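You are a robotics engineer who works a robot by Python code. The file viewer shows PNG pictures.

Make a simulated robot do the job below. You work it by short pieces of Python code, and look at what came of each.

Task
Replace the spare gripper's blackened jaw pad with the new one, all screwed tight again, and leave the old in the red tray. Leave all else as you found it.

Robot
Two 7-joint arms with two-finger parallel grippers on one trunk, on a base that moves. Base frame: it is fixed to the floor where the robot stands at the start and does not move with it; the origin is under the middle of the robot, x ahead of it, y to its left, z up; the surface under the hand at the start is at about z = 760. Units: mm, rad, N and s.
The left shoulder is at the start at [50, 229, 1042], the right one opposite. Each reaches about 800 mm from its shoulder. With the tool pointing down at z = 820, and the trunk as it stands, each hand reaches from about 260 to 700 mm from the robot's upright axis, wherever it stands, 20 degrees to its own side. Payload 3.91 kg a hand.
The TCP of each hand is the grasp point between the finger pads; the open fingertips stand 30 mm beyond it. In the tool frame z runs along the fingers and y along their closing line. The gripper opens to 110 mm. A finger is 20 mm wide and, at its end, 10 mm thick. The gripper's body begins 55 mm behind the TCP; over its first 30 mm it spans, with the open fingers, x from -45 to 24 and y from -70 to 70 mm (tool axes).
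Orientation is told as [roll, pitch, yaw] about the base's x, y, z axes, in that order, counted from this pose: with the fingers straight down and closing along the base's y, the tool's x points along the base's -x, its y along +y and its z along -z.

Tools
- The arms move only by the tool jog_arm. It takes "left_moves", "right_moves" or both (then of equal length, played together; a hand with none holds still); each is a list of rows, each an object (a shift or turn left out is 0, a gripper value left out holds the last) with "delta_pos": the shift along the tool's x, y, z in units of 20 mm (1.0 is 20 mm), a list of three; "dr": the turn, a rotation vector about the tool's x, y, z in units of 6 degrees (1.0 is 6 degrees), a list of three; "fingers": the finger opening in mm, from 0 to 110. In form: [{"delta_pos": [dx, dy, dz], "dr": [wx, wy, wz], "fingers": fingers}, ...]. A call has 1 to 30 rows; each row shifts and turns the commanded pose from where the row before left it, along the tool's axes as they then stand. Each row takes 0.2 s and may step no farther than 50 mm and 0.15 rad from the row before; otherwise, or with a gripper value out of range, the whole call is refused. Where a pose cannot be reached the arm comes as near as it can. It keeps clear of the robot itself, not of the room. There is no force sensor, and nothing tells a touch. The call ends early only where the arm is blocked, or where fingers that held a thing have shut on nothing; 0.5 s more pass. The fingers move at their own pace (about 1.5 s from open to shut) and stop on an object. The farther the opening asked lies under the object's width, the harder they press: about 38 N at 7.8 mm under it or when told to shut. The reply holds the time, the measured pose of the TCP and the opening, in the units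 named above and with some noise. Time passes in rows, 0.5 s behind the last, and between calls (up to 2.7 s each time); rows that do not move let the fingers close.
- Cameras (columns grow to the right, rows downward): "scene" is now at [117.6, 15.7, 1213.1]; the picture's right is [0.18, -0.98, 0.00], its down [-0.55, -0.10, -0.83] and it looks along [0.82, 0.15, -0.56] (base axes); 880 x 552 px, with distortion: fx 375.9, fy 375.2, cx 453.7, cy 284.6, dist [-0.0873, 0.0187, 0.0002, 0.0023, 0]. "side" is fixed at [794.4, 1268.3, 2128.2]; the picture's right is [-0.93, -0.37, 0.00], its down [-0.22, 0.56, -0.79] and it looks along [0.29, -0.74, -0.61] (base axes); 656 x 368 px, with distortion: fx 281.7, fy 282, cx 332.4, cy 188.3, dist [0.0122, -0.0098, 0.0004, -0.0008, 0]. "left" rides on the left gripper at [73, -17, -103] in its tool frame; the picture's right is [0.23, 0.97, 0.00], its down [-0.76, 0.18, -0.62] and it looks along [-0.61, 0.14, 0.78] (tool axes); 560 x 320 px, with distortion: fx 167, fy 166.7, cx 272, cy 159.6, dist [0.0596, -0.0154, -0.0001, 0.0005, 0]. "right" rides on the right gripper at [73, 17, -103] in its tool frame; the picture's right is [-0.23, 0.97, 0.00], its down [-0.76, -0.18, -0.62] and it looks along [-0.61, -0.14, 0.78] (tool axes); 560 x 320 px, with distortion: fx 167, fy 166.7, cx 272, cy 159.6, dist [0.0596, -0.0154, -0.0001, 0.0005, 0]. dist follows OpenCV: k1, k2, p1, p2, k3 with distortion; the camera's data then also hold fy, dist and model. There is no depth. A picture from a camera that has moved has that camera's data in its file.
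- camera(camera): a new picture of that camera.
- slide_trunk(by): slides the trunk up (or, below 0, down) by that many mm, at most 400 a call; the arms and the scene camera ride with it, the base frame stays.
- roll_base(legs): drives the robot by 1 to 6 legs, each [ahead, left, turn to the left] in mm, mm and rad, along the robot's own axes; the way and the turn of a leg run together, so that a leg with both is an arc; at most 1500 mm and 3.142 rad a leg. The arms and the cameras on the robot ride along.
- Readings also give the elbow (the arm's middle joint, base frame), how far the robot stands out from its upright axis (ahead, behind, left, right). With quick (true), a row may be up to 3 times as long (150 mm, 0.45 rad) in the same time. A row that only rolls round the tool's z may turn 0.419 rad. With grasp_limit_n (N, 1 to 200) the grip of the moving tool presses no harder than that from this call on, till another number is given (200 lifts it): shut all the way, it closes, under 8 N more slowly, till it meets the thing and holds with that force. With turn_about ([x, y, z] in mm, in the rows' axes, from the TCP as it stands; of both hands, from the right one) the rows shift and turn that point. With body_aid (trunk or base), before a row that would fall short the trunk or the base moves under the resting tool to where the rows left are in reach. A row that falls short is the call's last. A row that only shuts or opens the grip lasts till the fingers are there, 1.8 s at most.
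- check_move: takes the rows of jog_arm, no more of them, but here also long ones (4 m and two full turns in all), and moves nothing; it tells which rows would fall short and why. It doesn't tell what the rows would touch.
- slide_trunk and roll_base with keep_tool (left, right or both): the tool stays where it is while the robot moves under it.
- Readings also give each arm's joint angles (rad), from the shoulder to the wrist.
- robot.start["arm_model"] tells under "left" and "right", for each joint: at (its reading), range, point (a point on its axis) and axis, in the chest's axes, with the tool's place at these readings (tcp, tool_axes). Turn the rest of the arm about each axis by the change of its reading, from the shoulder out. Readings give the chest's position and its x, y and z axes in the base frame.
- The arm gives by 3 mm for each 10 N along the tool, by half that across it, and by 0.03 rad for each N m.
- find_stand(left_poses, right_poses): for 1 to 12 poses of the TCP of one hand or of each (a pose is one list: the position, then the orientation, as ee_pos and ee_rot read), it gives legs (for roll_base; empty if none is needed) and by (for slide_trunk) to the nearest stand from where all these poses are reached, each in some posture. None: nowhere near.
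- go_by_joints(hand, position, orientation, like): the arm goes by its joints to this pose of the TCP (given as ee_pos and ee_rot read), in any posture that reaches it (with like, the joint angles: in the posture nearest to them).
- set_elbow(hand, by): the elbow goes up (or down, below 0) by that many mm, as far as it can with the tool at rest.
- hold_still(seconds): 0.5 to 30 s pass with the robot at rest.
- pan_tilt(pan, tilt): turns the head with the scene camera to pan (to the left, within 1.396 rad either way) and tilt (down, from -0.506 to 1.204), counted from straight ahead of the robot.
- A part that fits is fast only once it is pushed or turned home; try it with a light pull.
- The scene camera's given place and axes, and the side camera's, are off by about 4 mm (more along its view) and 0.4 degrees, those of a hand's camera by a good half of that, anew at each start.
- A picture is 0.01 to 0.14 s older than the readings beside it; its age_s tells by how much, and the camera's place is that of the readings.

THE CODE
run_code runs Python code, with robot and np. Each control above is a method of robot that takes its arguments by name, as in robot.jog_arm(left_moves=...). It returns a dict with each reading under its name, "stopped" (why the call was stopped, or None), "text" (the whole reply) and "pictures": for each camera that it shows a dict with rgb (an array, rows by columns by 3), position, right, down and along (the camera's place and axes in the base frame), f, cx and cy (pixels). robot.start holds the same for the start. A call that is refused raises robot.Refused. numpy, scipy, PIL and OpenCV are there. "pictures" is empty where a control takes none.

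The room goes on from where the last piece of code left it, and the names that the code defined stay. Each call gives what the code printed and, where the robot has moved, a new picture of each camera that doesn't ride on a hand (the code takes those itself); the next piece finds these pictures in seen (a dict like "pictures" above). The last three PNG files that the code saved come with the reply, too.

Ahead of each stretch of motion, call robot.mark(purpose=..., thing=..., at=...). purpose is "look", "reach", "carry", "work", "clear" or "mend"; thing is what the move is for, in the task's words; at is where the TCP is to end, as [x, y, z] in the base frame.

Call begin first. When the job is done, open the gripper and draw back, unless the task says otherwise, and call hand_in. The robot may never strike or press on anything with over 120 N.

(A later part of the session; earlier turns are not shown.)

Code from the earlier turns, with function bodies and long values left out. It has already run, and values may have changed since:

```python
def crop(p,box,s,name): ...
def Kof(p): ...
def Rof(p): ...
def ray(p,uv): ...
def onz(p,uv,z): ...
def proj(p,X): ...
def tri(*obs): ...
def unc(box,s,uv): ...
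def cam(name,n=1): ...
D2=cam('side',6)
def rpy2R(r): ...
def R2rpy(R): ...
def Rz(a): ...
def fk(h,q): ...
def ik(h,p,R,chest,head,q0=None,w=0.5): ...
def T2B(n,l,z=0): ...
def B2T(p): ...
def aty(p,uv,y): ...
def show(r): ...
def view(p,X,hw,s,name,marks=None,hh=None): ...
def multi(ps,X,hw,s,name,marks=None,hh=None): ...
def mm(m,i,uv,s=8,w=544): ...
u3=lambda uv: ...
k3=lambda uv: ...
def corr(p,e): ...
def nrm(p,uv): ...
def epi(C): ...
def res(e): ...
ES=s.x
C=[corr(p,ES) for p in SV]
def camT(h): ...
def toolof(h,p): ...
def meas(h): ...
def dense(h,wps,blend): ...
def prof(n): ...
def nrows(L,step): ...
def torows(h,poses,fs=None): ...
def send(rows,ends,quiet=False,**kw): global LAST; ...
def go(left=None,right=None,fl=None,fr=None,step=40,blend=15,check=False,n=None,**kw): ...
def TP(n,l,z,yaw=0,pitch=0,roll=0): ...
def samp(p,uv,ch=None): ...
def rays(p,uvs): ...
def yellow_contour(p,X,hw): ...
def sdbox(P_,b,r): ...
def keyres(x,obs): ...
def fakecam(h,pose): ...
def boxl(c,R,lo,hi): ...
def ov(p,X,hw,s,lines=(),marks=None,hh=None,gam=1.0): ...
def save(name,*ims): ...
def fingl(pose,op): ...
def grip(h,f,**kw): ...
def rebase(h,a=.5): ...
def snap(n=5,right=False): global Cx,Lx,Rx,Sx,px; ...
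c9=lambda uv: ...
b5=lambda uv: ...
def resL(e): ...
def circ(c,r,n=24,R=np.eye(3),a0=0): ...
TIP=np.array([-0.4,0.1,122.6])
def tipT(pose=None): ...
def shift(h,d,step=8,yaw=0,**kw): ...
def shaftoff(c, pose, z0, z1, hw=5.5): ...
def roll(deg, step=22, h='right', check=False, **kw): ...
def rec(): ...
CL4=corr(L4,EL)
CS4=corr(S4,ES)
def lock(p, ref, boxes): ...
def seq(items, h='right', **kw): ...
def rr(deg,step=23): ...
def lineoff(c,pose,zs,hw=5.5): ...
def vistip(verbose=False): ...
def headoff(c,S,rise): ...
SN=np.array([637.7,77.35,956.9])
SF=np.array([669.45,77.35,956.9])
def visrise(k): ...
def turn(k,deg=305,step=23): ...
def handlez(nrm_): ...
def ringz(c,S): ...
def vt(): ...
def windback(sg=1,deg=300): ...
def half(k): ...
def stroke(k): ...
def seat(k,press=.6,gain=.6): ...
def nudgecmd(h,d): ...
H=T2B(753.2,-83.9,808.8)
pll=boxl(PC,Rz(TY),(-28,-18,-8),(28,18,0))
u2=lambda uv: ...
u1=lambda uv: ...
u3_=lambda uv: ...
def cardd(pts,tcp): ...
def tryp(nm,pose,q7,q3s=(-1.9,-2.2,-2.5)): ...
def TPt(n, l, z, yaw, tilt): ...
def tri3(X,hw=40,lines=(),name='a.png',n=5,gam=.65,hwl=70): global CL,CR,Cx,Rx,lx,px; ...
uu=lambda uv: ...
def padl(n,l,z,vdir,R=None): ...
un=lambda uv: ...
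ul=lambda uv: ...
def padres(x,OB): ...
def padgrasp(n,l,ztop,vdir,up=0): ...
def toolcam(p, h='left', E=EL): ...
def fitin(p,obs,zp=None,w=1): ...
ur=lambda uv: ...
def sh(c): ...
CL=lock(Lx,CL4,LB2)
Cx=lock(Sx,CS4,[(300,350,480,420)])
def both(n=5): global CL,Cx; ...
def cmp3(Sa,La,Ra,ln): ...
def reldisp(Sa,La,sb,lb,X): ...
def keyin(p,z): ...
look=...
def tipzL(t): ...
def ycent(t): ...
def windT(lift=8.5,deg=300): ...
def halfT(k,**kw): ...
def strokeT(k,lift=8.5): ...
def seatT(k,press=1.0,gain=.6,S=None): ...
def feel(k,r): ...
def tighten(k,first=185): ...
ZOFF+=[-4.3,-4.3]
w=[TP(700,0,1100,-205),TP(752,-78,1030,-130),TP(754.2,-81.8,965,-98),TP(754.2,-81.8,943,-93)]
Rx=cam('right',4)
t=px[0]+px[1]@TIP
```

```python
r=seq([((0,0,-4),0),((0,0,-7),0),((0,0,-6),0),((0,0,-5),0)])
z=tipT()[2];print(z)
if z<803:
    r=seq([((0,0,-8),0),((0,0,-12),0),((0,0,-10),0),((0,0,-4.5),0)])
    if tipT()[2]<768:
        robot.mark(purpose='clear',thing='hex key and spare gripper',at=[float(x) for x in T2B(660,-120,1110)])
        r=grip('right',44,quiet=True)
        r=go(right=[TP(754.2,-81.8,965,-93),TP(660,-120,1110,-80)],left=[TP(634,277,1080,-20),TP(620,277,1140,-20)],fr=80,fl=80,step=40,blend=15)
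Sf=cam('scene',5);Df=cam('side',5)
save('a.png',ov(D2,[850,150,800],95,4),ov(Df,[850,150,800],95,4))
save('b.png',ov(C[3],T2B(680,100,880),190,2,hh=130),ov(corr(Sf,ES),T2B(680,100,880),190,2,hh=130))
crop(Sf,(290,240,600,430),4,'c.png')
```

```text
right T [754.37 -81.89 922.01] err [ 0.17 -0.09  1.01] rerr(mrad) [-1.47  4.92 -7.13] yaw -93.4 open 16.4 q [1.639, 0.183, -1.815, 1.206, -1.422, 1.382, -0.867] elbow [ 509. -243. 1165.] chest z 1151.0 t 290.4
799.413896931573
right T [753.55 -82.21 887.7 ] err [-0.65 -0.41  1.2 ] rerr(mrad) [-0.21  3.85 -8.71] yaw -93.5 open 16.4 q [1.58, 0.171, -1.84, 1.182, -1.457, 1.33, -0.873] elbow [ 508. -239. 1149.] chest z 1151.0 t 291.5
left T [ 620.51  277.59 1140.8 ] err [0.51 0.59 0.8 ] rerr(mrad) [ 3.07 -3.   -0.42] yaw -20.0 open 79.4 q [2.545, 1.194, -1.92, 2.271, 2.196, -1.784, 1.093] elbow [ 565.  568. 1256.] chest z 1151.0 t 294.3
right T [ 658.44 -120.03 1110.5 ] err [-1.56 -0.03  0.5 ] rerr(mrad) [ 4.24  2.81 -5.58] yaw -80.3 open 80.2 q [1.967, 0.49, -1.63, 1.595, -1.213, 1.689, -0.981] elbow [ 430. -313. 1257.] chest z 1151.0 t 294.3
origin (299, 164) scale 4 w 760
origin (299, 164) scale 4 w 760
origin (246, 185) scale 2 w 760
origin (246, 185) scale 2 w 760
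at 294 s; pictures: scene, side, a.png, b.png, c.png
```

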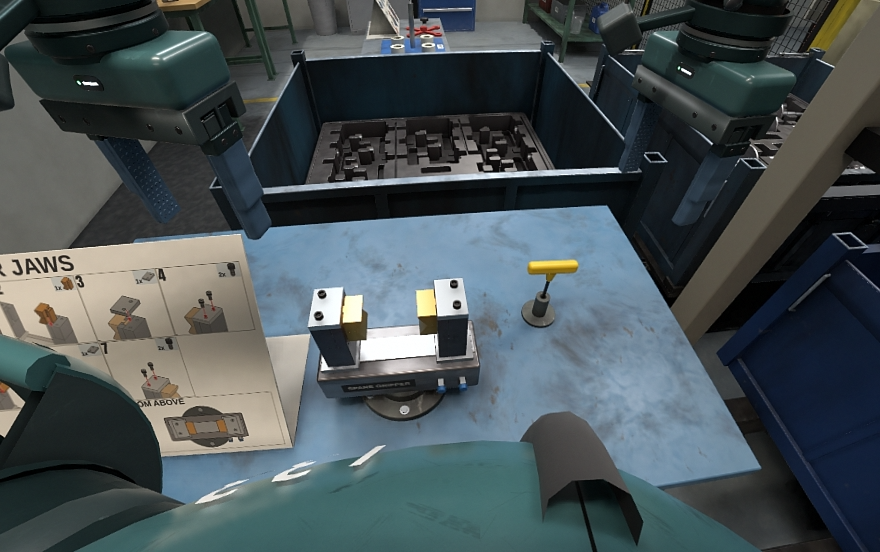

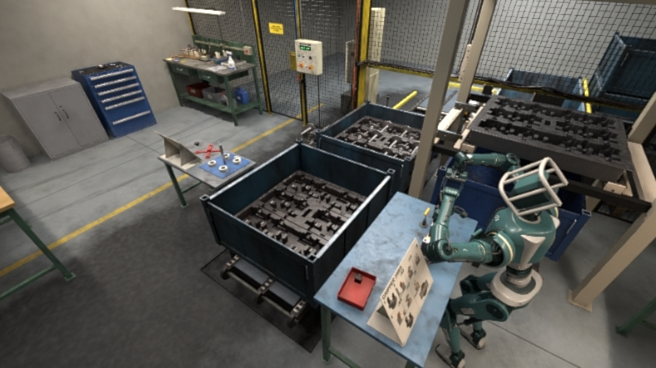

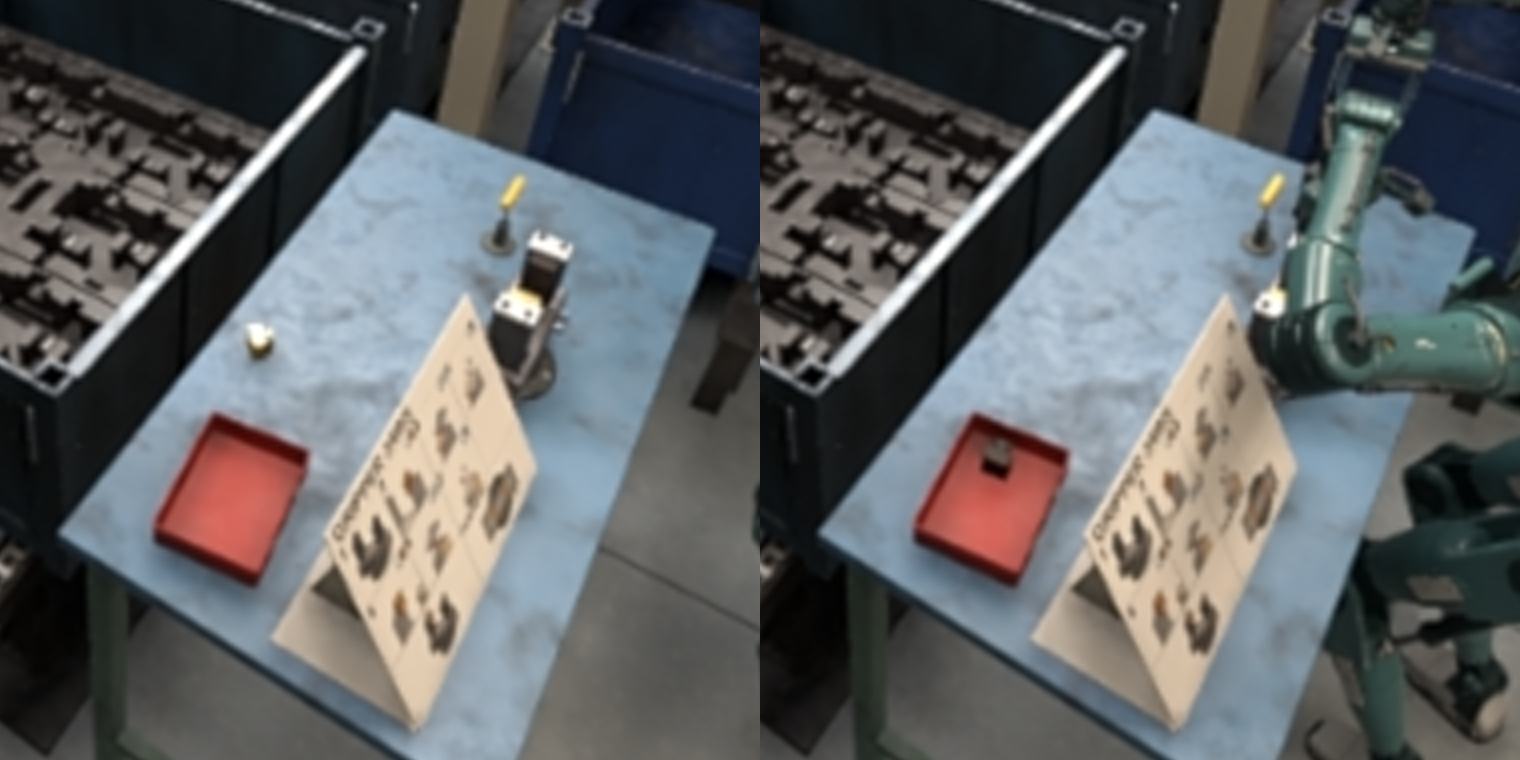

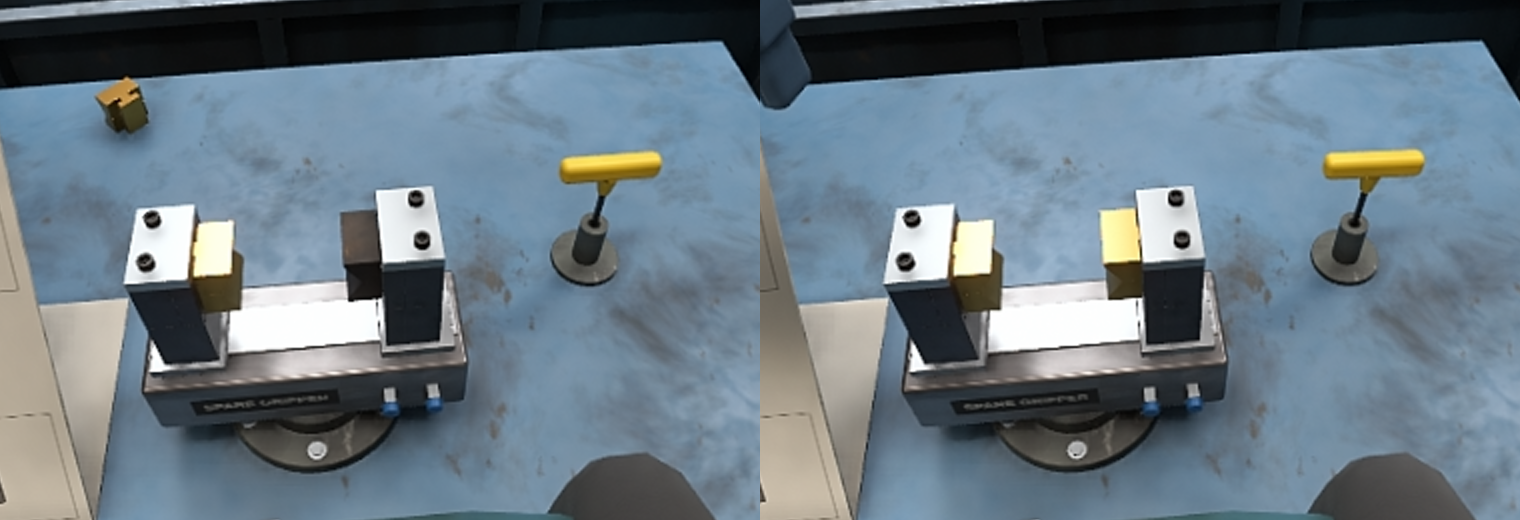

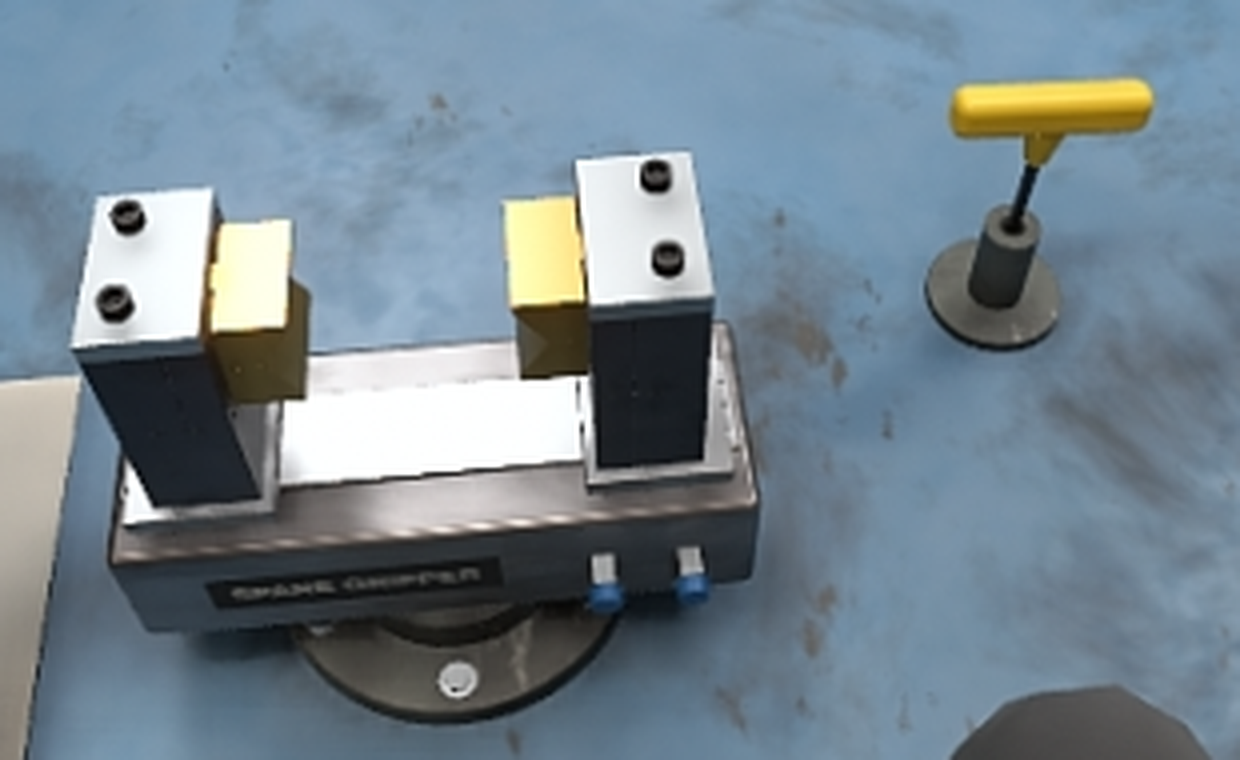

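Request:
hand_in()

```text
Handed in.
```

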